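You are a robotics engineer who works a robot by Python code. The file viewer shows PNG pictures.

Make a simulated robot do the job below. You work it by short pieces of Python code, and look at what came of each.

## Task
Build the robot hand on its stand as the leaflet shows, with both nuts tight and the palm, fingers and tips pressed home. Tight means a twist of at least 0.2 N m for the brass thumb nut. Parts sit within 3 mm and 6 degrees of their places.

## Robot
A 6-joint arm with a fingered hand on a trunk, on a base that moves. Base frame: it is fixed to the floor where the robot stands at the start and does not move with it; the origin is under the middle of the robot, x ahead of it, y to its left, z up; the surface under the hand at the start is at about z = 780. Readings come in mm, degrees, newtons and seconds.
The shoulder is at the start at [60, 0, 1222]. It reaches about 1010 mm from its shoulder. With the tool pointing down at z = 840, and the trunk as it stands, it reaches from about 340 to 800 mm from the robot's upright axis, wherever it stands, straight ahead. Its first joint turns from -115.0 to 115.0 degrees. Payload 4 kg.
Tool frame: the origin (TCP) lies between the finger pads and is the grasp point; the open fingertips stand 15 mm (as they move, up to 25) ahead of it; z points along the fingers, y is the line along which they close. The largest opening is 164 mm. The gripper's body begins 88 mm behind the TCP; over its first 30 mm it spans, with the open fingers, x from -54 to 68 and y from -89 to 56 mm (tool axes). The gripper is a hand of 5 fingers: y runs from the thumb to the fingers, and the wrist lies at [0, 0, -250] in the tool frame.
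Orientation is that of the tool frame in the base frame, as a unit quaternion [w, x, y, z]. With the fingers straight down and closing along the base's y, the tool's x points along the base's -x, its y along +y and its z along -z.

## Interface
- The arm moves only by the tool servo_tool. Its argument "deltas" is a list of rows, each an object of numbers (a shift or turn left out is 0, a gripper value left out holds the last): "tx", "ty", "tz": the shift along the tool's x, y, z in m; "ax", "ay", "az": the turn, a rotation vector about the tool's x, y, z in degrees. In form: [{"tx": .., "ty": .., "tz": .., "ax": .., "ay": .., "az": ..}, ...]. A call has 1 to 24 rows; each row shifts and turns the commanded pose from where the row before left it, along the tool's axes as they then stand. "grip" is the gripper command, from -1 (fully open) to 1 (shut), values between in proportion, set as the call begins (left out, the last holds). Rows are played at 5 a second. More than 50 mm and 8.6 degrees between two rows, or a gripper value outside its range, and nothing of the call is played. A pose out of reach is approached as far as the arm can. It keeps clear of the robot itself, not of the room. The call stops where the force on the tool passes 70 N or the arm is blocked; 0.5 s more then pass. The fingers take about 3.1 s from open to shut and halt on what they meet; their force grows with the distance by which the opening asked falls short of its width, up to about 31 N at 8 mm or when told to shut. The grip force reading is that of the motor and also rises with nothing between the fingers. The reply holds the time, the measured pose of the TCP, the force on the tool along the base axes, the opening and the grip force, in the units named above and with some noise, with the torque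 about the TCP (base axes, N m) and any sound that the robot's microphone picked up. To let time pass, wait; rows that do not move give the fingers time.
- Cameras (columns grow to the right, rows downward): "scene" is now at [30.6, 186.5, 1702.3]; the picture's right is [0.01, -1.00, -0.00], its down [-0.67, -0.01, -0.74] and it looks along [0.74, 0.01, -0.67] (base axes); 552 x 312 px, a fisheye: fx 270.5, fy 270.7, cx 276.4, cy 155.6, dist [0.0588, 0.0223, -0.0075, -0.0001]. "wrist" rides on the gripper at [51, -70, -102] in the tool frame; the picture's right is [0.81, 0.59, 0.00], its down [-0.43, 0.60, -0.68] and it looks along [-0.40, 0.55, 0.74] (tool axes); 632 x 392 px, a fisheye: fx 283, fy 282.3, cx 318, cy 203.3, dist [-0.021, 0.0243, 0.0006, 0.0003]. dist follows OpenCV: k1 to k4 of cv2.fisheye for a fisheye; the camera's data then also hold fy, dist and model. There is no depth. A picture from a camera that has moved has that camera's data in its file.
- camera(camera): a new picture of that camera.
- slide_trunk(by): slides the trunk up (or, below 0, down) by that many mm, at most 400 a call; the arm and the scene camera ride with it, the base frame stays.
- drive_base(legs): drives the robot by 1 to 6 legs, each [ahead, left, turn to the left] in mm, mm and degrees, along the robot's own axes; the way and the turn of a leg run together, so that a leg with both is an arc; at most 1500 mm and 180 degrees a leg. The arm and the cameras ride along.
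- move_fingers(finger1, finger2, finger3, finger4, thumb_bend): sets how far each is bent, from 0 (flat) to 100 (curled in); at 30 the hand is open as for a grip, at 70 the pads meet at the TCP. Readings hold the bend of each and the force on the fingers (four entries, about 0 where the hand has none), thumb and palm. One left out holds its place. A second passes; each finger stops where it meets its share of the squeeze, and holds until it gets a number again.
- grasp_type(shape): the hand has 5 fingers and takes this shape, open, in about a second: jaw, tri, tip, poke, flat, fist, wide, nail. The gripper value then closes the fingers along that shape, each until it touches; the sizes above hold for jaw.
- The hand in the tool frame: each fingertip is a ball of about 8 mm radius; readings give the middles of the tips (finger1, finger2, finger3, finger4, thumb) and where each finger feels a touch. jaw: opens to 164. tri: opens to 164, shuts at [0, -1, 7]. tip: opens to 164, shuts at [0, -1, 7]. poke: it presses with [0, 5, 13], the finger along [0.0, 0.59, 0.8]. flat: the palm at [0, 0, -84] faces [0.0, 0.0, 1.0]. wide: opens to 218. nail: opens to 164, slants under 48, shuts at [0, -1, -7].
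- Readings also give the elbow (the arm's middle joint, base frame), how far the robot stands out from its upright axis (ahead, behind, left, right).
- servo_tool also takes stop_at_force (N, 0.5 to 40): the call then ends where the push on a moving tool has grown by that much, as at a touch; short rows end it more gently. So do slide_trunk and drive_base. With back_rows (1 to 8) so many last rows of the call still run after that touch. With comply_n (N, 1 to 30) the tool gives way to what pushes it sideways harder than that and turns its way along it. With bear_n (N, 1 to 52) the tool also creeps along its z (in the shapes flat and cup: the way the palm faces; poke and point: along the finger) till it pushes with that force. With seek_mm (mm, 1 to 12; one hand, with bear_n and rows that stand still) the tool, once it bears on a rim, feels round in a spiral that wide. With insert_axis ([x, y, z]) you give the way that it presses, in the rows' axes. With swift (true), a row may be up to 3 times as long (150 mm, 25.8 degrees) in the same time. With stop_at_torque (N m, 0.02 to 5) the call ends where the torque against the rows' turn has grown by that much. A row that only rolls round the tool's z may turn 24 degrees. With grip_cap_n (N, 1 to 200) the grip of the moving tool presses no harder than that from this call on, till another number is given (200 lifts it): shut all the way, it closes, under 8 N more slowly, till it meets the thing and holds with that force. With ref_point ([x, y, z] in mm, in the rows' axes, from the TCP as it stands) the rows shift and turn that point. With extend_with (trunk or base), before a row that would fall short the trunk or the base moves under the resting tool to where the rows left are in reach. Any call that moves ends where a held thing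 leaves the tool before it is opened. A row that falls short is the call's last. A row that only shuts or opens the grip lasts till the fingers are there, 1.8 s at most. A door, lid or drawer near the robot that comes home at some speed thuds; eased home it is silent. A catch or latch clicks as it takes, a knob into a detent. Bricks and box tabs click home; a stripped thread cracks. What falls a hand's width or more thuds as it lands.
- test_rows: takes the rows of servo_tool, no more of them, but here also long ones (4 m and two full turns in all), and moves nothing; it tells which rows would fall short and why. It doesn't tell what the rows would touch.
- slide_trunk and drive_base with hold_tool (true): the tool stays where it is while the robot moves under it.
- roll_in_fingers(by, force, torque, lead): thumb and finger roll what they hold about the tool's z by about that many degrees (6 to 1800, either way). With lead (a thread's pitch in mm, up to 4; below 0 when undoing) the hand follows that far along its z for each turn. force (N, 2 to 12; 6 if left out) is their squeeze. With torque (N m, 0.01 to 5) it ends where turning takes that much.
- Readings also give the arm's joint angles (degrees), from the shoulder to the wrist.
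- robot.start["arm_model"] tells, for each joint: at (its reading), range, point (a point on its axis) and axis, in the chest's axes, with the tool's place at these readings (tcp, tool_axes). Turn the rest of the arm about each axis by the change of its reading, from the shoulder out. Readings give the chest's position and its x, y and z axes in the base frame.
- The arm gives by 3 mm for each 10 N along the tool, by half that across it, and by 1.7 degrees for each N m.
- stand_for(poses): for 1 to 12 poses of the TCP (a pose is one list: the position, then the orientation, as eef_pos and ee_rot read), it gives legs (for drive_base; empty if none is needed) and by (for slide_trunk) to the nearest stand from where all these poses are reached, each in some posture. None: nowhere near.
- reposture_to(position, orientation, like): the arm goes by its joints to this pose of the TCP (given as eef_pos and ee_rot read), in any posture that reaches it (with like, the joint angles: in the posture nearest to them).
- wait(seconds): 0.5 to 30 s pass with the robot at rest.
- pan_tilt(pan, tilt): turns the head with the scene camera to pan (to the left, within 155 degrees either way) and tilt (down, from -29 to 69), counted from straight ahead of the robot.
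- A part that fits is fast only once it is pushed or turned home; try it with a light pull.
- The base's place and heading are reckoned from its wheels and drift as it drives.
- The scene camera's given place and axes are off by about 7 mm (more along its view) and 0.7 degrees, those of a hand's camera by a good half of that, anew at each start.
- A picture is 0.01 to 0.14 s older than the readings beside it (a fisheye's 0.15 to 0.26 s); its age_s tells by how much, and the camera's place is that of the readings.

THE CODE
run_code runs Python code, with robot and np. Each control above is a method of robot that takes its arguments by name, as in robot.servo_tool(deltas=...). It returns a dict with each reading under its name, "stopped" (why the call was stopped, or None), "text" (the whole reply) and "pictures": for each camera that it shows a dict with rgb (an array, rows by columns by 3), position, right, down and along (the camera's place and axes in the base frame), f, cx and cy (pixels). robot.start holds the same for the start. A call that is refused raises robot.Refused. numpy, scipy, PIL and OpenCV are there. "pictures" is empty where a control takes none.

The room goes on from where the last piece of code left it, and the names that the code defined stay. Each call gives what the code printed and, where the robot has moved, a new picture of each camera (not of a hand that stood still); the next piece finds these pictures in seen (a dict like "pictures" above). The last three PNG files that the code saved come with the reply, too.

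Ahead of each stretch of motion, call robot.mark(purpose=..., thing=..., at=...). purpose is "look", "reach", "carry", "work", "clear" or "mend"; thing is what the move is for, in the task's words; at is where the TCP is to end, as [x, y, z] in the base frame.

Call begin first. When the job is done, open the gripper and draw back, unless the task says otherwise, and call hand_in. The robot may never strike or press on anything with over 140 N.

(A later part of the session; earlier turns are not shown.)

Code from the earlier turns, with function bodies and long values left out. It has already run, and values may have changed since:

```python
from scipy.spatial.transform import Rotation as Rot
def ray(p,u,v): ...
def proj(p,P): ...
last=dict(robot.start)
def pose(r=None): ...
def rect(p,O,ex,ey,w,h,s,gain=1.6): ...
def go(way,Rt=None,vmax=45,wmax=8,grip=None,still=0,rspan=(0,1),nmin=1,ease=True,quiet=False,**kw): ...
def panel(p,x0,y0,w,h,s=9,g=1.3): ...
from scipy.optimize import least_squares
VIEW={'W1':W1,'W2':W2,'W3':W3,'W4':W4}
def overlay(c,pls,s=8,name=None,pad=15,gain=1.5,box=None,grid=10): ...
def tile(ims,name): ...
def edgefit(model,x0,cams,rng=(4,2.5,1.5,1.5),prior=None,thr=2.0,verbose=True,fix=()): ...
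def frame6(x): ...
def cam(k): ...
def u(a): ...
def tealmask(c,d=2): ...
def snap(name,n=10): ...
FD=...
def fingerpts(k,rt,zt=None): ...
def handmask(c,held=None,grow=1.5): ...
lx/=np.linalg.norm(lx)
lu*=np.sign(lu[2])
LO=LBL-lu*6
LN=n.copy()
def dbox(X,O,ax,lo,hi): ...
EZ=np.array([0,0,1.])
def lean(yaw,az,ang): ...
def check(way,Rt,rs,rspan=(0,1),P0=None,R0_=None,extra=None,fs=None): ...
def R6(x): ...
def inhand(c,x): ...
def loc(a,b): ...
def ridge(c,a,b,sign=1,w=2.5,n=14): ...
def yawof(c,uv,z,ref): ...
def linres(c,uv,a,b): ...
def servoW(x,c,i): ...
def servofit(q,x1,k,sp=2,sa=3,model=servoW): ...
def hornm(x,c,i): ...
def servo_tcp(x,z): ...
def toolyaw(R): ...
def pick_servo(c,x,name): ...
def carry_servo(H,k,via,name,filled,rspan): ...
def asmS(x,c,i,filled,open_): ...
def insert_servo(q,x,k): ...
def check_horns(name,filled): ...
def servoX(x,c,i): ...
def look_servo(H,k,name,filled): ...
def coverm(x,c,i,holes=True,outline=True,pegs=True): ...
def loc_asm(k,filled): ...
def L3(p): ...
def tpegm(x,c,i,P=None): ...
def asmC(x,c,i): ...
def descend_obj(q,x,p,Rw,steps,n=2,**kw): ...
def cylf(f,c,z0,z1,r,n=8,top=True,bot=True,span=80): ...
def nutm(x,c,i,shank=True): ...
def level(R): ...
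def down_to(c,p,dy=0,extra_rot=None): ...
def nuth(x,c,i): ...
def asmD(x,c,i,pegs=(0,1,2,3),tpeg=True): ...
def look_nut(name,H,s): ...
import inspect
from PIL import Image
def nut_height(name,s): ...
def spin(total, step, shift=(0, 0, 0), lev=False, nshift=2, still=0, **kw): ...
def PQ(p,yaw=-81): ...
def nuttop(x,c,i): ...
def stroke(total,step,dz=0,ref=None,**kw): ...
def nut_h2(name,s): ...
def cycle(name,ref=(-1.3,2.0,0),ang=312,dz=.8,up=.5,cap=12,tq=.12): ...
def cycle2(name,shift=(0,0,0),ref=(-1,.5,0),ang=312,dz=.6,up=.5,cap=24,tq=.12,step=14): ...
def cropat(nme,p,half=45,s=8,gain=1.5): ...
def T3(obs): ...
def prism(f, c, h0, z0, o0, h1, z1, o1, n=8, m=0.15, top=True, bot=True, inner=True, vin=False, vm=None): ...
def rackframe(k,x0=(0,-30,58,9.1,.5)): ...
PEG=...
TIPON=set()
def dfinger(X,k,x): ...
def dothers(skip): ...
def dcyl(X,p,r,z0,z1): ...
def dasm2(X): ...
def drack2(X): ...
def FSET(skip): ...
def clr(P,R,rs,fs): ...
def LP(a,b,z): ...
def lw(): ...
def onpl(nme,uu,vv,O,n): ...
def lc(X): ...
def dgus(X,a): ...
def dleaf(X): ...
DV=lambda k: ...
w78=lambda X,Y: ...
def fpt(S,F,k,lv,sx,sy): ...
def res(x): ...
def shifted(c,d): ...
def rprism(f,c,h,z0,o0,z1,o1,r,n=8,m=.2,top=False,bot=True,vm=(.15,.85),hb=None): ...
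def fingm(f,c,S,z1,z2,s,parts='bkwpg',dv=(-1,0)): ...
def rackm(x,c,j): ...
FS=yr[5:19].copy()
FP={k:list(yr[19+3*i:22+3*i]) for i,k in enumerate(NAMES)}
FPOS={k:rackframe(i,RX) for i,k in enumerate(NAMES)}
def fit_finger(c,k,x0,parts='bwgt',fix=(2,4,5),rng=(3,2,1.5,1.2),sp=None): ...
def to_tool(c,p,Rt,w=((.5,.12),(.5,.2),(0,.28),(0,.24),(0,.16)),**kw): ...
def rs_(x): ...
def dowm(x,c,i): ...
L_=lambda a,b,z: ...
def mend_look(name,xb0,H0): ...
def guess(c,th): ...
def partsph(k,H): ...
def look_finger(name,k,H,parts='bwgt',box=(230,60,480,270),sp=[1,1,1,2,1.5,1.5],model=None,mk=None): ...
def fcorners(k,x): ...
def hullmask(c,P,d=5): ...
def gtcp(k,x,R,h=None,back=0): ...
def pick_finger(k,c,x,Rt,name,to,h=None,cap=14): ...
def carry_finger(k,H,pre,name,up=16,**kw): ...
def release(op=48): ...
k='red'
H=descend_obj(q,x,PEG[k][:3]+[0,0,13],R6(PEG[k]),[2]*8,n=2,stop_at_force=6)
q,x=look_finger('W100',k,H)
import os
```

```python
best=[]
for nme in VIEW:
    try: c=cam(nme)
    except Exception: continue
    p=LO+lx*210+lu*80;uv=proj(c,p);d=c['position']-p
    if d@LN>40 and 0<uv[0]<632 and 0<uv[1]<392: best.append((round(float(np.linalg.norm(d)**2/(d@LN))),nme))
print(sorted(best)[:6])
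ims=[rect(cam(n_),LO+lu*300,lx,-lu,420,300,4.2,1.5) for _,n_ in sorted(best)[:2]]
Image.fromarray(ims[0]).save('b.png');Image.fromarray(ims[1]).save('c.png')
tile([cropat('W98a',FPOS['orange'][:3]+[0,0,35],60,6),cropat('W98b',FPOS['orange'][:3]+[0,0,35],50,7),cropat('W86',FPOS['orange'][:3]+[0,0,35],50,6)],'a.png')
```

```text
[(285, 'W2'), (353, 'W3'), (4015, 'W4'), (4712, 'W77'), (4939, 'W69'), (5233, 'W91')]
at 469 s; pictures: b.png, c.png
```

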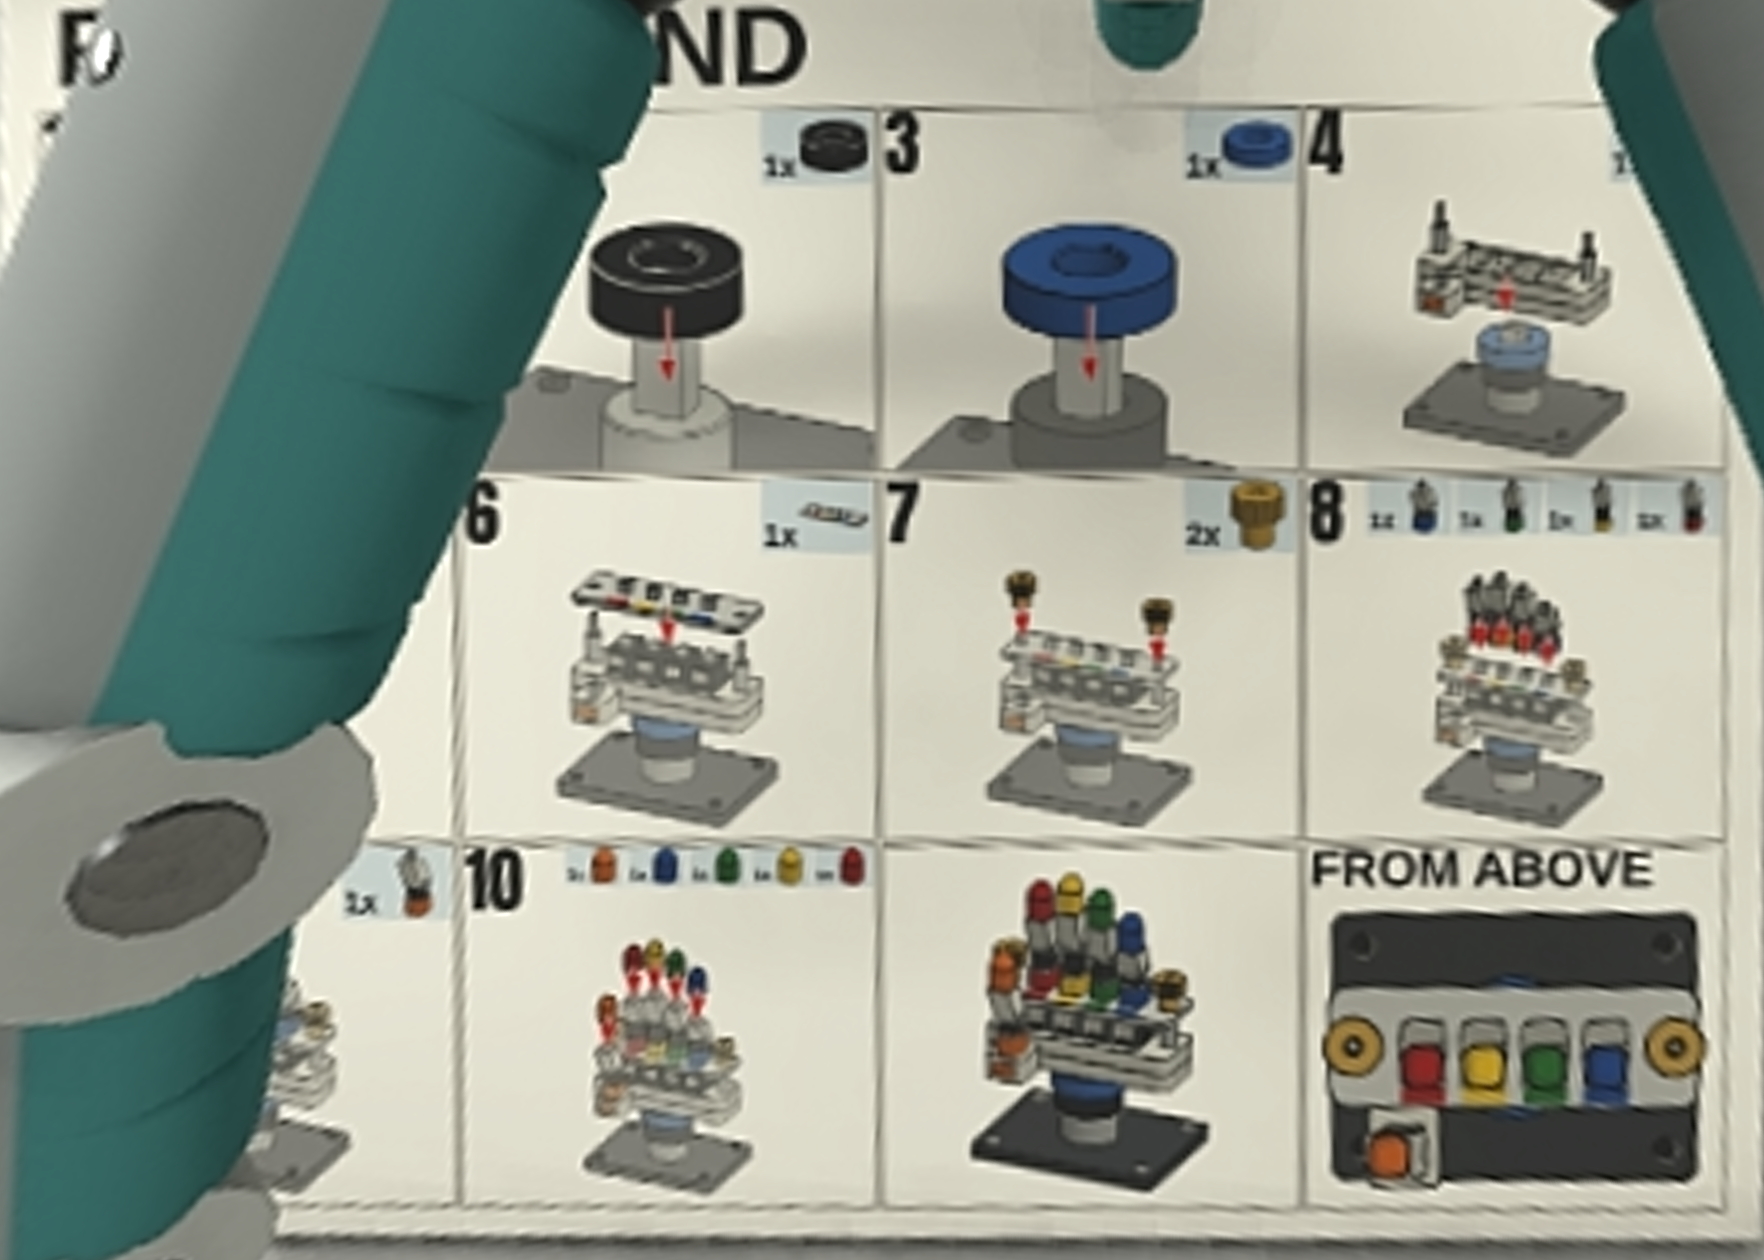

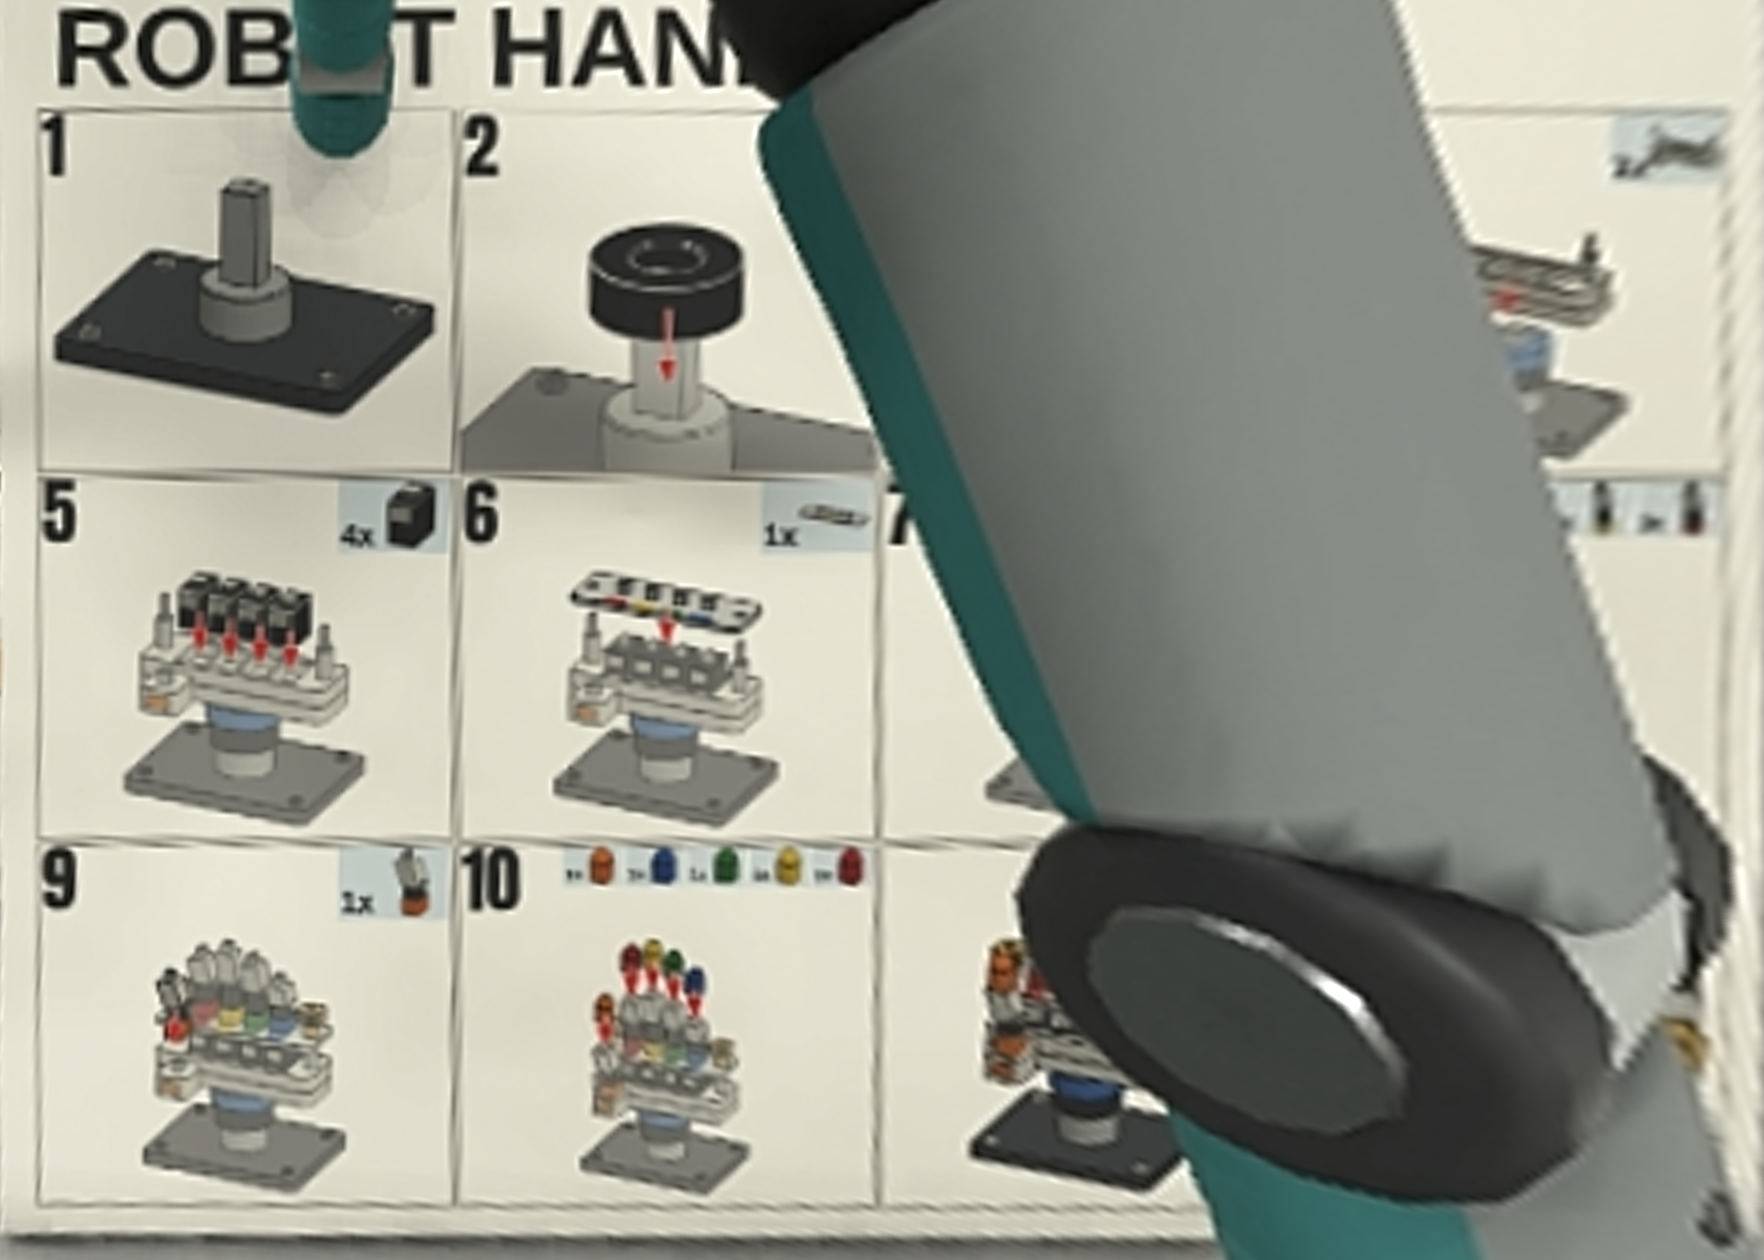

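```python
TD=[-2/8,1.]
DV=lambda k:tuple(TD) if k=='orange' else (-1,0)
vs=['W97','W98b','W86','W14'];cl_=[cam(v_) for v_ in vs]
for c,v_ in zip(cl_,vs):
    c.pop('mask',None)
    if v_!='W14': c['mask']=tealmask(c)|handmask(c)
def thm(x,c,j):
    xf=FPOS['orange'].copy();xf[:3]+=x[5+3*j:8+3*j];xf[3]=x[4]
    return fingm(frame6(xf),c,FS,x[0],x[1],8.,parts=['bwgt','bwgt','bwgt','bkwpg'][j],dv=(x[2]/8,x[3]/8))
t0=np.r_[28.2,53.5,-2,8.2,9,[-.2,-1.4,0],[1,-1.5,0],[.5,-1,0],[1,-1.7,-1.7]]
t=edgefit(thm,t0,cl_,rng=(4,3,2,1.5,1.2),prior=lambda y:np.r_[(y[5:]-t0[5:])/1.,(y[:2]-t0[:2])/1,(y[4]-9)/1.5])
tile([overlay(c,thm(t,c,j),6,pad=10,grid=20) for j,c in enumerate(cl_)],'a.png')
```

```text
fit [28.15 51.52 -1.96  6.93  9.94 -0.43 -1.33 -0.55  1.31 -2.27 -0.44 -0.18 -1.91  0.09  1.06 -1.6  -1.77] sd [0.31 0.24 0.14 0.12 0.52 0.31 0.14 0.83 0.29 0.12 0.67 0.35 0.54 0.62 0.28 0.33 0.48] n 333 medres px 0.18
at 469 s; pictures: none, as the robot has not moved
```

```python
tile([overlay(c,thm(t,c,j),5,pad=8,grid=20) for j,c in enumerate(cl_)],'a.png')
FP['orange']=[28.2,51.7,8.];TD[:]=[-2/8,7/8]
def dfinger(X,k,x):
    O=np.array(x[:3]);ax=[u(x[3]),u(x[3]+90),EZ];z1,z2,s=FP[k];dv=np.array(DV(k),float)
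    d=np.minimum(dbox(X,O,ax,[-8,-6,0],[8,6,13])-3,dbox(X,O,ax,[-6.7,-5,0],[6.7,5,z1])-3);d=np.minimum(d,dbox(X,O,ax,[-5,-9.6,z1-5],[5,9.6,z1+5]))
    for t in np.linspace(0,1,9)[:-1]:
        o=dv*s*(t+1/16);d=np.minimum(d,dbox(X,O,ax,[o[0]-8.8,o[1]-8.8,z1+(z2-z1)*t],[o[0]+8.8,o[1]+8.8,z1+(z2-z1)*(t+1/8)]))
    o=dv*s;h=(8.5,26) if k in TIPON else (4,9.5)
    return np.minimum(d,dbox(X,O,ax,[o[0]-h[0],o[1]-h[0],z2],[o[0]+h[0],o[1]+h[0],z2+h[1]]))
def thc(x,h):
    z1,z2,s=FP['orange'];f_=np.clip((h-z1)/(z2-z1),0,1);return frame6(x)([TD[0]*8*f_,TD[1]*8*f_,h])
def leanxy(yaw,fr,lf):
    # wrist displaced toward the front by fr degrees and to the left by lf degrees
    v=-u(9.1)*np.tan(np.radians(fr))+u(99.1)*np.tan(np.radians(lf));return lean(yaw,np.degrees(np.arctan2(v[1],v[0])),np.degrees(np.arctan(np.linalg.norm(v))))
fsT=dict(asm=dasm2,fing=dothers('orange'))
for nm_,h,yaw,fr,lf,rc in[('peg,thumb right',58.5,9.1,0,0,12),('peg,thumb left',58.5,189.1,0,0,12),('white,thumb right',44,9.1,5,16.6,18.5),('white,thumb right',44,9.1,15,16.6,18.5),('white,thumb right',45,9.1,10,10,18.5),('white,thumb left',44,189.1,15,16.6,18.5),('white,thumb left',44,189.1,22,16.6,18.5),('black,thumb right',22,9.1,25,0,18),('black,thumb right',22,9.1,32,0,18),('black,thumb left',22,189.1,30,0,18)]:
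    Rt=leanxy(yaw,fr,lf);p=thc(PEG['orange'],h)-Rt[:,2]*6.5;pr=thc(FPOS['orange'],h)-Rt[:,2]*6.5
    print(nm_,fr,lf,[clr(p,Rt,rs,fsT) for rs in([90,rc,rc,90,rc-3],[118,30,30,118,30])],'| rack',[min(v[0] for v in clr(pr,Rt,rs,FSET('orange')).values()) for rs in([90,rc,rc,90,rc-3],[118,30,30,118,30])])
```

```text
peg,thumb right 0 0 [{'asm': (9.7, 2), 'fing': (10.8, 3)}, {'asm': (6.4, 2), 'fing': (15.7, 4)}] | rack [48.4, 49.3]
peg,thumb left 0 0 [{'asm': (13.5, 1), 'fing': (-13.0, 1)}, {'asm': (10.5, 1), 'fing': (-11.7, 1)}] | rack [48.4, 49.3]
white,thumb right 5 16.6 [{'asm': (-1.9, 2), 'fing': (7.5, 3)}, {'asm': (-7.8, 2), 'fing': (15.6, 3)}] | rack [29.1, 26.4]
white,thumb right 15 16.6 [{'asm': (-0.5, 2), 'fing': (3.4, 3)}, {'asm': (-6.2, 2), 'fing': (14.9, 3)}] | rack [26.8, 23.7]
white,thumb right 10 10 [{'asm': (0.4, 2), 'fing': (3.9, 3)}, {'asm': (-4.1, 2), 'fing': (13.7, 3)}] | rack [30.9, 28.6]
white,thumb left 15 16.6 [{'asm': (5.4, 1), 'fing': (-4.6, 1)}, {'asm': (7.2, 1), 'fing': (-6.5, 1)}] | rack [11.4, 20.0]
white,thumb left 22 16.6 [{'asm': (6.6, 1), 'fing': (2.3, 1)}, {'asm': (8.9, 4), 'fing': (1.2, 1)}] | rack [2.1, 7.1]
black,thumb right 25 0 [{'asm': (-2.8, 2), 'fing': (-12.0, 3)}, {'asm': (-7.8, 2), 'fing': (-8.7, 3)}] | rack [-17.8, -11.8]
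black,thumb right 32 0 [{'asm': (-0.5, 2), 'fing': (-12.0, 3)}, {'asm': (-5.9, 2), 'fing': (-10.9, 3)}] | rack [-26.9, -24.9]
black,thumb left 30 0 [{'asm': (-1.1, 1), 'fing': (8.5, 0)}, {'asm': (-6.3, 1), 'fing': (7.8, 1)}] | rack [-24.4, -21.3]
at 469 s; pictures: a.png
```

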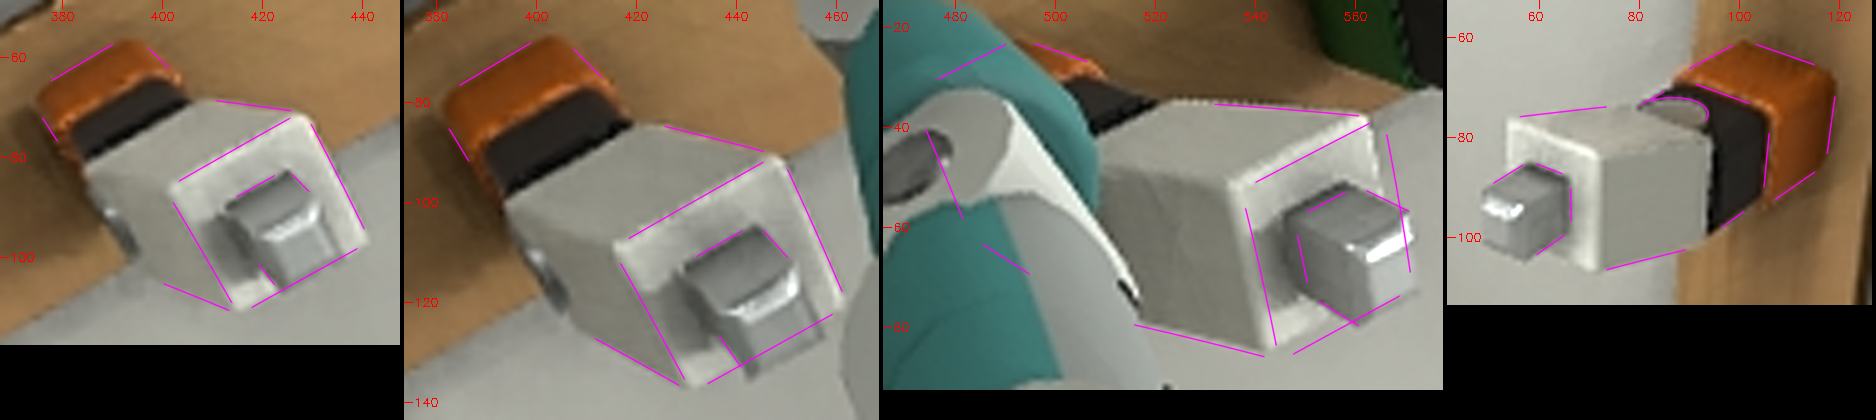

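```python
def handspheres(rs,body=True):
    S=[]
    for k,rt in enumerate(rs):
        p=fingerpts(k,rt);e=1.5 if k==4 else 0
        for a,b,ra,rb in((p[0],p[1],12,10+e),(p[1],p[2],10+e,9+e/2),(p[2],p[3],9+e/2,8.5)):
            for t in np.linspace(0,1,7): S.append([*(a+(b-a)*t),ra+(rb-ra)*t])
    if body:
        for k in range(5):
            for z in(-100,-118): S.append([*(FD[k]*36+[0,0,z]),23])
        for z in range(-135,-260,-20): S.append([0,0,z,45 if z>-220 else 58])
        for t in np.linspace(0,1,5): S.append([*(np.array([55,-76,-108])*(1-t)+np.array([25,-35,-150])*t),18])
    return np.array(S)
out=[]
for yaw in(9.1,189.1):
  for dy in(-6,0,6):
    for fr in(5,10,15,20,25):
      for lf in(8,12,16.6):
        Rt=leanxy(yaw+dy,fr,lf)
        tips=np.array([[10.6,14.6,0],[-10.6,14.6,0],[0,-15,0]])@Rt.T
        # contact heights relative to the grasp centre; keep 3 mm under the top edge
        ch=tips[:,2]+np.where(tips@u(99.1)>0,1.7,-1.7);h=51.7-3.5-ch.max()
        p=thc(PEG['orange'],h)-Rt[:,2]*6.5;pr=thc(FPOS['orange'],h)-Rt[:,2]*6.5
        a=[clr(p,Rt,rs,fsT) for rs in([90,18.3,18.3,90,15],[105,26,26,105,24])];b=min(min(v[0] for v in clr(pr,Rt,rs,FSET('orange')).values()) for rs in([90,18.3,18.3,90,15],[118,30,30,118,30]))
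        out.append((min(min(v[0] for v in d.values()) for d in a),yaw+dy,fr,lf,round(h,1),a,b))
for o in sorted(out,key=lambda t:-t[0])[:22]: print(o)
```

```text
(6.8, 183.1, 25, 12, np.float64(43.2), [{'asm': (6.8, 1), 'fing': (12.7, 1)}, {'asm': (7.3, 4), 'fing': (11.7, 1)}], -1.0)
(6.8, 183.1, 25, 16.6, np.float64(42.1), [{'asm': (6.9, 1), 'fing': (12.9, 1)}, {'asm': (6.8, 4), 'fing': (11.8, 1)}], -4.0)
(6.7, 183.1, 25, 8, np.float64(44.1), [{'asm': (6.7, 1), 'fing': (12.5, 1)}, {'asm': (6.9, 1), 'fing': (11.6, 1)}], 1.9)
(6.6, 183.1, 20, 12, np.float64(43.8), [{'asm': (6.6, 1), 'fing': (7.9, 1)}, {'asm': (6.8, 1), 'fing': (6.9, 1)}], 5.9)
(6.6, 183.1, 20, 16.6, np.float64(42.7), [{'asm': (6.6, 1), 'fing': (8.1, 1)}, {'asm': (7.0, 4), 'fing': (7.2, 1)}], 2.6)
(6.4, 183.1, 20, 8, np.float64(44.8), [{'asm': (6.5, 1), 'fing': (7.8, 1)}, {'asm': (6.4, 1), 'fing': (6.7, 1)}], 9.0)
(5.8, 189.1, 25, 16.6, np.float64(41.8), [{'asm': (5.8, 1), 'fing': (8.2, 1)}, {'asm': (7.0, 1), 'fing': (7.0, 1)}], -3.5)
(5.7, 189.1, 25, 12, np.float64(42.7), [{'asm': (5.7, 1), 'fing': (8.0, 1)}, {'asm': (6.5, 1), 'fing': (6.9, 1)}], -1.2)
(5.6, 189.1, 25, 8, np.float64(43.6), [{'asm': (5.6, 1), 'fing': (7.7, 1)}, {'asm': (6.1, 1), 'fing': (6.7, 1)}], 1.1)
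(2.5, 195.1, 25, 16.6, np.float64(41.5), [{'asm': (4.9, 1), 'fing': (3.8, 1)}, {'asm': (6.4, 1), 'fing': (2.5, 1)}], -2.4)
(2.4, 195.1, 25, 12, np.float64(42.4), [{'asm': (4.8, 1), 'fing': (3.6, 1)}, {'asm': (6.0, 1), 'fing': (2.4, 1)}], -0.8)
(2.2, 183.1, 15, 16.6, np.float64(43.3), [{'asm': (6.4, 1), 'fing': (3.3, 1)}, {'asm': (6.8, 1), 'fing': (2.2, 1)}], 9.6)
(2.1, 195.1, 25, 8, np.float64(43.1), [{'asm': (4.7, 1), 'fing': (3.4, 1)}, {'asm': (5.6, 1), 'fing': (2.1, 1)}], 0.8)
(2.0, 15.1, 25, 8, np.float64(44.7), [{'asm': (3.9, 2), 'fing': (3.5, 3)}, {'asm': (2.0, 2), 'fing': (12.9, 3)}], 11.7)
(2.0, 183.1, 15, 12, np.float64(44.5), [{'asm': (6.3, 1), 'fing': (3.2, 1)}, {'asm': (6.3, 1), 'fing': (2.0, 1)}], 13.1)
(2.0, 189.1, 20, 16.6, np.float64(42.5), [{'asm': (5.5, 1), 'fing': (3.2, 1)}, {'asm': (6.4, 1), 'fing': (2.0, 1)}], 3.7)
(1.9, 189.1, 20, 12, np.float64(43.5), [{'asm': (5.5, 1), 'fing': (3.1, 1)}, {'asm': (6.0, 1), 'fing': (1.9, 1)}], 6.2)
(1.8, 183.1, 15, 8, np.float64(45.5), [{'asm': (6.3, 1), 'fing': (3.3, 1)}, {'asm': (5.9, 1), 'fing': (1.8, 1)}], 16.3)
(1.6, 189.1, 20, 8, np.float64(44.4), [{'asm': (5.4, 1), 'fing': (3.0, 1)}, {'asm': (5.5, 1), 'fing': (1.6, 1)}], 8.6)
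(1.5, 15.1, 20, 8, np.float64(45.5), [{'asm': (3.8, 2), 'fing': (5.4, 3)}, {'asm': (1.5, 2), 'fing': (13.5, 3)}], 19.3)
(1.5, 15.1, 25, 12, np.float64(45.7), [{'asm': (3.8, 2), 'fing': (5.1, 3)}, {'asm': (1.5, 2), 'fing': (14.5, 3)}], 15.4)
(1.1, 15.1, 15, 8, np.float64(46.3), [{'asm': (3.7, 2), 'fing': (7.6, 3)}, {'asm': (1.1, 2), 'fing': (13.4, 3)}], 27.0)
at 469 s; pictures: none, as the robot has not moved
```

```python
def sidegrip(fr,lf,dy=0,yaw=9.1):
    ex_,ey_=u(yaw+dy),u(yaw+dy+90);a,b=np.radians([lf,fr])
    y=-ey_*np.cos(a)+EZ*np.sin(a);up_=ey_*np.sin(a)+EZ*np.cos(a)
    z=-(up_*np.cos(b)-ex_*np.sin(b));return np.stack([np.cross(y,z),y,z],1)
for fr,lf,dy in[(20,16.6,0),(20,14,0),(21,14,-2),(22,13,0),(21,13,-3),(19,14,-4)]:
    Rt=sidegrip(fr,lf,dy);tips=np.array([[10.6,14.6,0],[-10.6,14.6,0],[0,-15,0]])@Rt.T
    ch=tips[:,2]+np.where(tips@u(99.1)>0,1.7,-1.7);h=51.7-3.8-ch.max()
    p=thc(PEG['orange'],h)-Rt[:,2]*6.5;pr=thc(FPOS['orange'],h)-Rt[:,2]*6.5
    print(fr,lf,dy,round(toolyaw(Rt),1),round(h,1),(h+ch).round(1),[clr(p,Rt,rs,fsT) for rs in([90,18.3,18.3,90,15],[105,28,28,105,27])],'\n    ',[clr(pr,Rt,rs,FSET('orange')) for rs in([90,18.3,18.3,90,15],[118,30,30,118,30])])
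```

```text
20 16.6 0 -170.9 42.0 [47.9 41.  39.4] [{'asm': (4.8, 1), 'fing': (1.7, 1)}, {'asm': (6.5, 1), 'fing': (0.2, 1)}] 
     [{'leaf': (91.7, 2), 'rack': (28.3, 4), 'asm': (36.5, 'body'), 'fing': (61.3, 'body'), 'table': (2.8, 3), 'wall': (239.5, 0)}, {'leaf': (85.2, 2), 'rack': (24.6, 4), 'asm': (36.5, 'body'), 'fing': (61.3, 'body'), 'table': (8.8, 3), 'wall': (221.0, 0)}]
20 14 0 -170.9 42.6 [47.9 40.9 40.6] [{'asm': (4.9, 1), 'fing': (1.8, 1)}, {'asm': (6.2, 1), 'fing': (0.2, 1)}] 
     [{'leaf': (90.9, 2), 'rack': (29.6, 4), 'asm': (41.7, 'body'), 'fing': (70.8, 'body'), 'table': (4.3, 3), 'wall': (239.5, 0)}, {'leaf': (84.3, 2), 'rack': (26.5, 4), 'asm': (41.7, 'body'), 'fing': (70.8, 'body'), 'table': (10.7, 3), 'wall': (221.0, 0)}]
21 14 -2 -172.9 42.4 [47.9 40.5 40.5] [{'asm': (5.2, 1), 'fing': (3.8, 1)}, {'asm': (6.5, 1), 'fing': (2.3, 1)}] 
     [{'leaf': (90.8, 2), 'rack': (29.4, 4), 'asm': (40.3, 'body'), 'fing': (67.6, 'body'), 'table': (2.8, 3), 'wall': (238.9, 0)}, {'leaf': (84.3, 2), 'rack': (26.4, 4), 'asm': (40.3, 'body'), 'fing': (67.6, 'body'), 'table': (8.6, 3), 'wall': (220.3, 0)}]
22 13 0 -170.9 42.4 [47.9 40.2 40.8] [{'asm': (4.9, 1), 'fing': (3.6, 1)}, {'asm': (6.3, 1), 'fing': (2.1, 1)}] 
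     [{'leaf': (89.5, 2), 'rack': (29.7, 4), 'asm': (42.3, 'body'), 'fing': (71.6, 'body'), 'table': (1.8, 3), 'wall': (240.6, 0)}, {'leaf': (82.7, 2), 'rack': (26.9, 4), 'asm': (42.3, 'body'), 'fing': (71.6, 'body'), 'table': (7.3, 3), 'wall': (223.0, 0)}]
21 13 -3 -173.9 42.6 [47.9 40.5 40.9] [{'asm': (5.4, 1), 'fing': (4.4, 1)}, {'asm': (6.5, 1), 'fing': (3.0, 1)}] 
     [{'leaf': (90.8, 2), 'rack': (29.9, 4), 'asm': (42.0, 'body'), 'fing': (70.2, 'body'), 'table': (3.4, 3), 'wall': (238.4, 0)}, {'leaf': (84.2, 2), 'rack': (27.1, 4), 'asm': (42.0, 'body'), 'fing': (70.2, 'body'), 'table': (9.4, 3), 'wall': (219.6, 0)}]
19 14 -4 -174.9 42.7 [47.9 41.2 40.8] [{'asm': (5.5, 1), 'fing': (3.1, 1)}, {'asm': (6.5, 1), 'fing': (1.6, 1)}] 
     [{'leaf': (92.4, 2), 'rack': (29.7, 4), 'asm': (42.0, 'body'), 'fing': (68.4, 'body'), 'table': (5.8, 3), 'wall': (236.9, 0)}, {'leaf': (85.9, 2), 'rack': (26.7, 4), 'asm': (42.0, 'body'), 'fing': (68.4, 'body'), 'table': (12.8, 3), 'wall': (216.9, 0)}]
at 469 s; pictures: none, as the robot has not moved
```

```python
c=cam('W100');Pc,Rc=c['tool']
def sph_over(c,rs,ks):
    Pc,Rc=c['tool'];o=[];S=handspheres(rs,False)
    for k_ in ks:
        for s in S[k_*21:(k_+1)*21][[0,3,6,10,13,17,20]]:
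            p=Pc+Rc@s[:3];d=p-c['position'];d/=np.linalg.norm(d);e1=np.cross(d,EZ);e1/=np.linalg.norm(e1);e2=np.cross(d,e1);a=np.linspace(0,2*np.pi,24)
            o.append(p+s[3]*(np.cos(a)[:,None]*e1+np.sin(a)[:,None]*e2))
    return o
overlay(c,sph_over(c,[90,17.5,18,90,15.6],[1,2,0]),3,'a.png',box=(120,0,600,392),grid=40,gain=1.5)
fd=FD[1];nrm=np.array([fd[1],-fd[0],0])
for nm_,uv in[('DIP',(395,211)),('PIP',(431.5,265))]:
    d=Rc.T@ray(c,*uv);o_=Rc.T@(c['position']-Pc);t_=(8.5-o_@nrm)/(d@nrm);X=o_+d*t_;print(nm_,X@fd,X[2])
print(fingerpts(1,17.5))
```

```text
DIP 33.73184327867369 -7.793656223726998
PIP 46.38053514721494 -36.73607626770399
[[ 26.46  36.41 -88.  ]
 [ 33.    45.41 -38.07]
 [ 20.84  28.67 -11.41]
 [ 10.29  14.16   6.59]]
at 469 s; pictures: a.png
```

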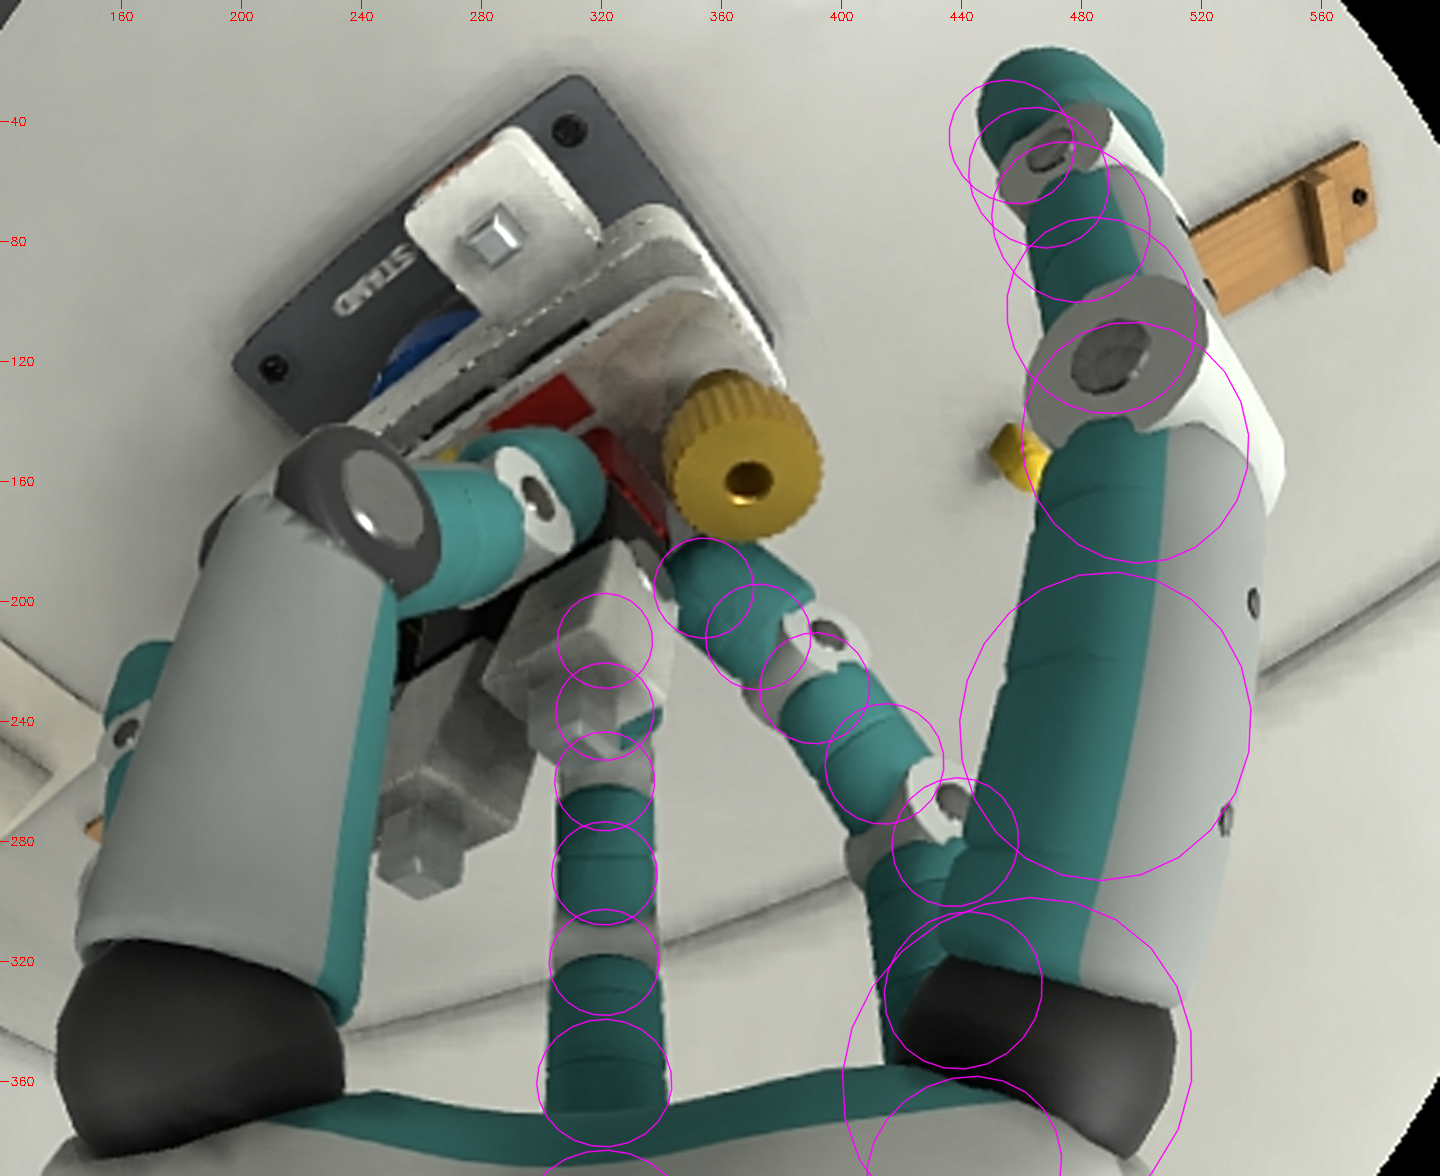

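```python
c=cam('W97');Pc,Rc=c['tool']
for nm_,uv in[('DIP',(420,220)),('PIP',(443,269))]:
    d=Rc.T@ray(c,*uv);o_=Rc.T@(c['position']-Pc);t_=(8.5-o_@nrm)/(d@nrm);X=o_+d*t_;print(nm_,X@fd,X[2])
def fingerpts(k,rt,zt=None):
    xs=[8,17.5,32,44,90,118,125]
    I=lambda v:np.interp(rt,xs,v)
    q=[(42,-88),(I([45,48,54,60,74,85,88]),I([-36,-37,-39,-41,-48,-55,-58])),(I([27,34,46,56,87,108,113]),I([-7,-8,-9,-10,-17,-31,-36])),(rt,I([7,6.5,6.5,6.5,6,-11,-16]) if zt is None else zt)]
    return np.array([FD[k]*r+[0,0,z] for r,z in q])
for fr,lf,dy in[(20,14,0),(17,14,0),(15,14,0),(17,14,-3),(18,12,-2)]:
    Rt=sidegrip(fr,lf,dy);tips=np.array([[10.6,14.6,0],[-10.6,14.6,0],[0,-15,0]])@Rt.T
    ch=tips[:,2]+np.where(tips@u(99.1)>0,1.7,-1.7);h=51.7-3.8-ch.max()
    p=thc(PEG['orange'],h)-Rt[:,2]*6.5;pr=thc(FPOS['orange'],h)-Rt[:,2]*6.5
    print(fr,lf,dy,round(toolyaw(Rt),1),round(h,1),(h+ch).round(1),[clr(p,Rt,rs,fsT) for rs in([93,18.3,18.3,93,15],[105,28,28,105,27])],[clr(pr,Rt,rs,FSET('orange'))['table'] for rs in([93,18.3,18.3,93,15],[118,30,30,118,30])])
```

```text
DIP 47.794981810161055 -9.732982165154269
PIP 52.588848061874735 -37.95754990074699
20 14 0 -170.9 42.6 [47.9 40.9 40.6] [{'asm': (4.9, 1), 'fing': (6.4, 1)}, {'asm': (5.8, 1), 'fing': (4.2, 1)}] [(5.7, 3), (9.8, 3)]
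17 14 0 -170.9 43.1 [47.9 41.9 41.1] [{'asm': (4.8, 1), 'fing': (4.1, 1)}, {'asm': (5.5, 1), 'fing': (1.5, 1)}] [(10.5, 3), (16.0, 3)]
15 14 0 -170.9 43.4 [47.9 42.6 41.5] [{'asm': (4.8, 1), 'fing': (2.5, 1)}, {'asm': (5.3, 1), 'fing': (-0.2, 1)}] [(13.8, 3), (20.1, 3)]
17 14 -3 -173.9 43.1 [47.9 41.9 41.1] [{'asm': (5.3, 1), 'fing': (5.3, 1)}, {'asm': (5.8, 1), 'fing': (3.0, 1)}] [(10.5, 3), (16.0, 3)]
18 12 -2 -172.9 43.4 [47.9 41.5 41.9] [{'asm': (5.2, 1), 'fing': (5.8, 1)}, {'asm': (5.6, 1), 'fing': (3.6, 1)}] [(10.1, 3), (15.5, 3)]
at 469 s; pictures: none, as the robot has not moved
```

```python
RT=sidegrip(19,13,-2);HT=43.0
tT=lambda x,R: thc(x,HT)-R[:,2]*6.5
robot.mark(purpose='clear',thing='red finger',at=[544,-2,1015])
r=release();k='orange'
P,R=pose();hv=tT(FPOS[k],RT)+[.3,-1.5,0]-RT[:,2]*36
way=[P+[0,0,88],[660,-130,1025],hv-RT[:,2]*35+[25,0,0],hv]
o=check(way,RT,[118,32,32,118,32],rspan=(.2,.92),fs=FSET(None))
robot.mark(purpose='reach',thing='thumb',at=[float(v) for v in tT(FPOS[k],RT)])
if min(v[0] for v in o.values())>2:
    r=go(way,RT,rspan=(.2,.92),still=2,vmax=40);print(r['joint angles'])
    c=snap('W101');c['mask']=tealmask(c)
    x=fit_finger(c,k,FPOS[k]+[.3,-1.5,0,0,0,0],'bwgt',fix=(4,5),rng=(6,4,3,2,1.5,1.2),sp=[3,3,2,2,1,1]);print(x-FPOS[k],inhand(c,x)[0])
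    overlay(c,fingm(frame6(x),c,FS,*FP[k],parts='bkwpgt',dv=DV(k)),6,'a.png',pad=30,grid=20,gain=1.6)
```

```text
t=471.8 pos=[542.   -3.8 941.5] yaw=-80.8 z_ax=[-0.011, 0.03, -0.999] F=[0.0, -0.2, -0.9] T=[0.02, 0.01, -0.01] open=48.9 gf=0.1 ff=[0.0, 0.1, 0.0, 0.0, 0.0, 0.0] stop=None
    joints allow a turn about the tool's z of: [150.0, -190.0]
{'leaf': (96.7, np.float64(0.98)), 'rack': (59.8, np.float64(0.98)), 'asm': (32.5, np.float64(0.08)), 'fing': (5.3, np.float64(0.0)), 'table': (45.8, np.float64(0.98)), 'wall': (217.6, np.float64(0.89))} would fall short: row 17, 18, 19, 20 (row 17: joint 6 at its end (1 is at the shoulder); short by 6.0 mm and 2.0 degrees; another posture of the arm reaches the last pose; with extend_with the robot looks for a place from which the rows are in reach)
t=475.9 pos=[ 666.8 -199.   915.7] yaw=-167.4 z_ax=[0.334, -0.149, -0.931] F=[0.7, 0.9, -0.5] T=[0.03, -0.01, -0.05] open=48.9 gf=0.1 ff=[0.0, 0.0, 0.0, 0.0, 0.0, 0.1] stop=None
    out of reach, approached as far as the arm can: row 17 (row 17: joint 6 at its end (1 is at the shoulder); short by 6.0 mm and 2.0 degrees) | joints allow a turn about the tool's z of: [0.0, -350.0]
[-6.4, 26.9, 0.0, 134.6, -91.0, 10.7, 171.2]
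fit [ 672.29 -224.32  787.01    2.61    0.      0.  ] sd [0.17 0.93 1.49 1.35] n 38 medres px 0.16
[ 1.5  -1.42  0.67 -6.44  0.    0.  ] [-39.08  -4.17 124.22]
at 476 s; pictures: scene, wrist, a.png
```

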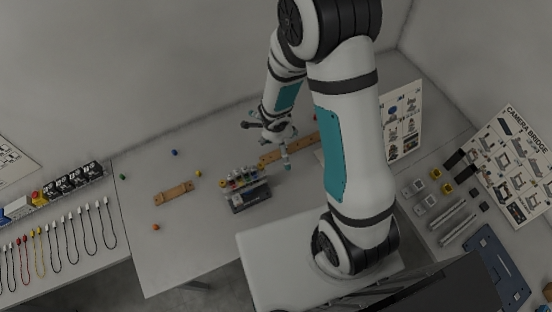

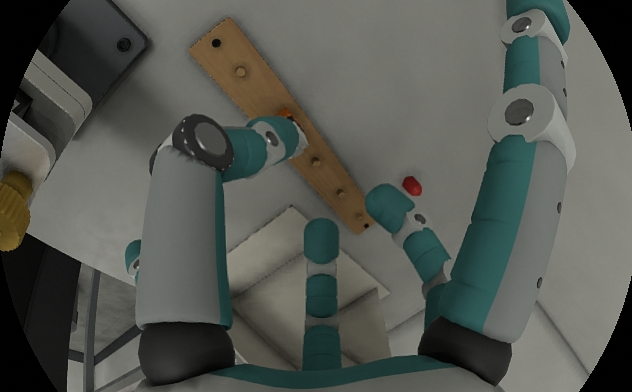

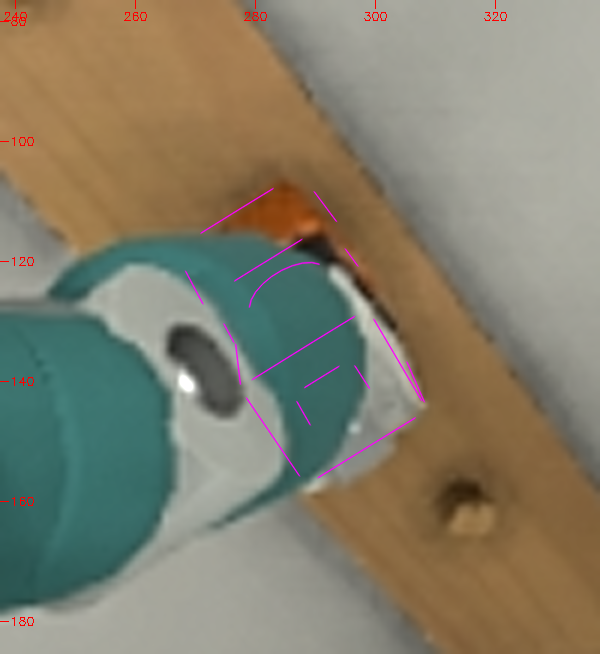

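```python
AM=robot.start['arm_model'];print(AM)
print(last['chest position'],last['chest axes'],last['joint angles'])
```

```text
{'at': [43.85, 10.27, 0.0, 108.94, -0.01, 60.79, -133.85], 'range': [[-112.0, 112.0], [-18.0, 155.0], [0.0, 0.0], [2.0, 147.0], [-164.0, 164.0], [-81.0, 81.0], [-172.0, 172.0]], 'point': [[59.2, 0.2, -99.6], [59.1, 0.2, 0.4], [72.6, -12.8, 104.5], [131.8, -69.9, 340.6], [227.0, -161.3, 311.6], [400.1, -327.5, 177.6], [400.1, -327.5, 107.6]], 'axis': [[0.0007, -0.0002, -1.0], [0.6928, 0.7211, 0.0004], [0.0, 0.0, 0.0], [0.6928, 0.7211, 0.0004], [0.6298, -0.6048, -0.4874], [0.6928, 0.7211, 0.0003], [0.0007, -0.0003, -1.0]], 'slides': [False, False, False, False, False, False, False], 'tcp': [400.3, -327.6, -72.4], 'tool_axes': [[-1.0, -0.0001, -0.0007], [-0.0001, 1.0, -0.0003], [0.0007, -0.0003, -1.0]]}
[165.8, -203.0, 1221.1] [[1.0, 0.0044, -0.0012], [-0.0044, 1.0, -0.001], [0.0012, 0.001, 1.0]] [-6.4, 26.9, 0.0, 134.6, -91.0, 10.7, 171.2]
at 476 s; pictures: none, as the robot has not moved
```

```python
def FK(qj,ch=None,ax=None):
    ch=np.array(last['chest position'] if ch is None else ch,float);A=np.array(last['chest axes'] if ax is None else ax,float).T
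    p=np.array(AM['tcp'],float);Rm=np.array(AM['tool_axes'],float).T
    for j in range(6,-1,-1):
        a=np.array(AM['axis'][j],float)
        if np.linalg.norm(a)<.5: continue
        Q=Rot.from_rotvec(a/np.linalg.norm(a)*np.radians(qj[j]-AM['at'][j])).as_matrix();o=np.array(AM['point'][j]);p=o+Q@(p-o);Rm=Q@Rm
    return ch+A@p,A@Rm
print(FK(last['joint angles']),pose())
JI=[0,1,3,4,5,6]
def IK(p,R,q0,ch=None,ax=None):
    def f(z):
        qq=np.zeros(7);qq[JI]=z;a,b=FK(qq,ch,ax);return np.r_[a-p,Rot.from_matrix(b@R.T).as_rotvec()*300]
    s=least_squares(f,np.array(q0,float)[JI]);qq=np.zeros(7);qq[JI]=s.x
    mg=min(min(qq[j]-AM['range'][j][0],AM['range'][j][1]-qq[j]) for j in JI)
    return qq.round(0),round(float(np.abs(s.fun).max()),1),round(mg)
ch0=np.array(last['chest position'])
for dz in(0,-60,-100,-150,-200):
    ch=ch0+[0,0,dz];print(dz)
    for nm_,p in[('rack',tT(FPOS['orange'],RT)),('rack up',tT(FPOS['orange'],RT)+[0,0,80]),('over',np.array([560,40,1020.])),('block up',tT(PEG['orange'],RT)+[0,0,50]),('block',tT(PEG['orange'],RT))]:
        print('  ',nm_,IK(p,RT,[-6,27,0,134,-60,20,140],ch))
```

```text
(array([ 665.46, -198.32,  914.48]), array([[ 0.92,  0.21,  0.33],
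       [ 0.28, -0.95, -0.15],
       [ 0.29,  0.23, -0.93]])) (array([ 666.8, -199. ,  915.7]), array([[ 0.92,  0.21,  0.33],
       [ 0.27, -0.95, -0.15],
       [ 0.29,  0.23, -0.93]]))
0
   rack (array([  -4.,   41.,    0.,  131., -136.,   17.,  221.]), 0.0, -49)
   rack up (array([  -4.,   27.,    0.,  135., -100.,   12.,  184.]), 0.0, -12)
   over (array([-49.,  12.,   0., 133., -40.,  36., 163.]), 0.0, 9)
   block up (array([-53.,  13.,   0., 144., -52.,  29., 182.]), 0.0, -10)
   block (array([-53.,  22.,   0., 143., -67.,  24., 199.]), 0.0, -27)
-60
   rack (array([  -4.,   30.,    0.,  134., -113.,   12.,  197.]), 0.0, -25)
   rack up (array([ -4.,  17.,   0., 137., -59.,  13., 141.]), 0.0, 10)
   over (array([-49.,   4.,   0., 131., -33.,  44., 154.]), 0.0, 16)
   block up (array([-53.,   2.,   0., 144., -40.,  37., 167.]), 0.0, 3)
   block (array([-53.,  11.,   0., 144., -50.,  30., 179.]), 0.0, -7)
-100
   rack (array([ -4.,  23.,   0., 136., -86.,  11., 169.]), 0.0, 3)
   rack up (array([ -4.,  10.,   0., 136., -41.,  17., 123.]), 0.0, 11)
   over (array([-49.,  -0.,   0., 129., -30.,  49., 149.]), 0.0, 18)
   block up (array([-53.,  -5.,   0., 143., -34.,  43., 160.]), 0.0, 4)
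   block (array([-53.,   3.,   0., 144., -41.,  35., 169.]), 0.0, 3)
-150
   rack (array([ -4.,  15.,   0., 137., -53.,  14., 136.]), 0.0, 10)
   rack up (array([ -4.,   3.,   0., 135., -28.,  24., 109.]), 0.0, 12)
   over (array([-49.,  -4.,   0., 126., -27.,  56., 145.]), 0.0, 14)
   block up (array([-53., -11.,   0., 140., -30.,  50., 153.]), 0.0, 7)
   block (array([-53.,  -5.,   0., 143., -34.,  43., 160.]), 0.0, 4)
-200
   rack (array([ -4.,   7.,   0., 136., -35.,  20., 116.]), 0.0, 11)
   rack up (array([ -4.,  -3.,   0., 133., -22.,  32., 102.]), 0.0, 14)
   over (array([-49.,  -8.,   0., 121., -25.,  63., 141.]), 0.0, 10)
   block up (array([-53., -16.,   0., 136., -27.,  58., 148.]), 0.0, 2)
   block (array([-53., -11.,   0., 140., -30.,  50., 153.]), 0.0, 7)
at 476 s; pictures: none, as the robot has not moved
```

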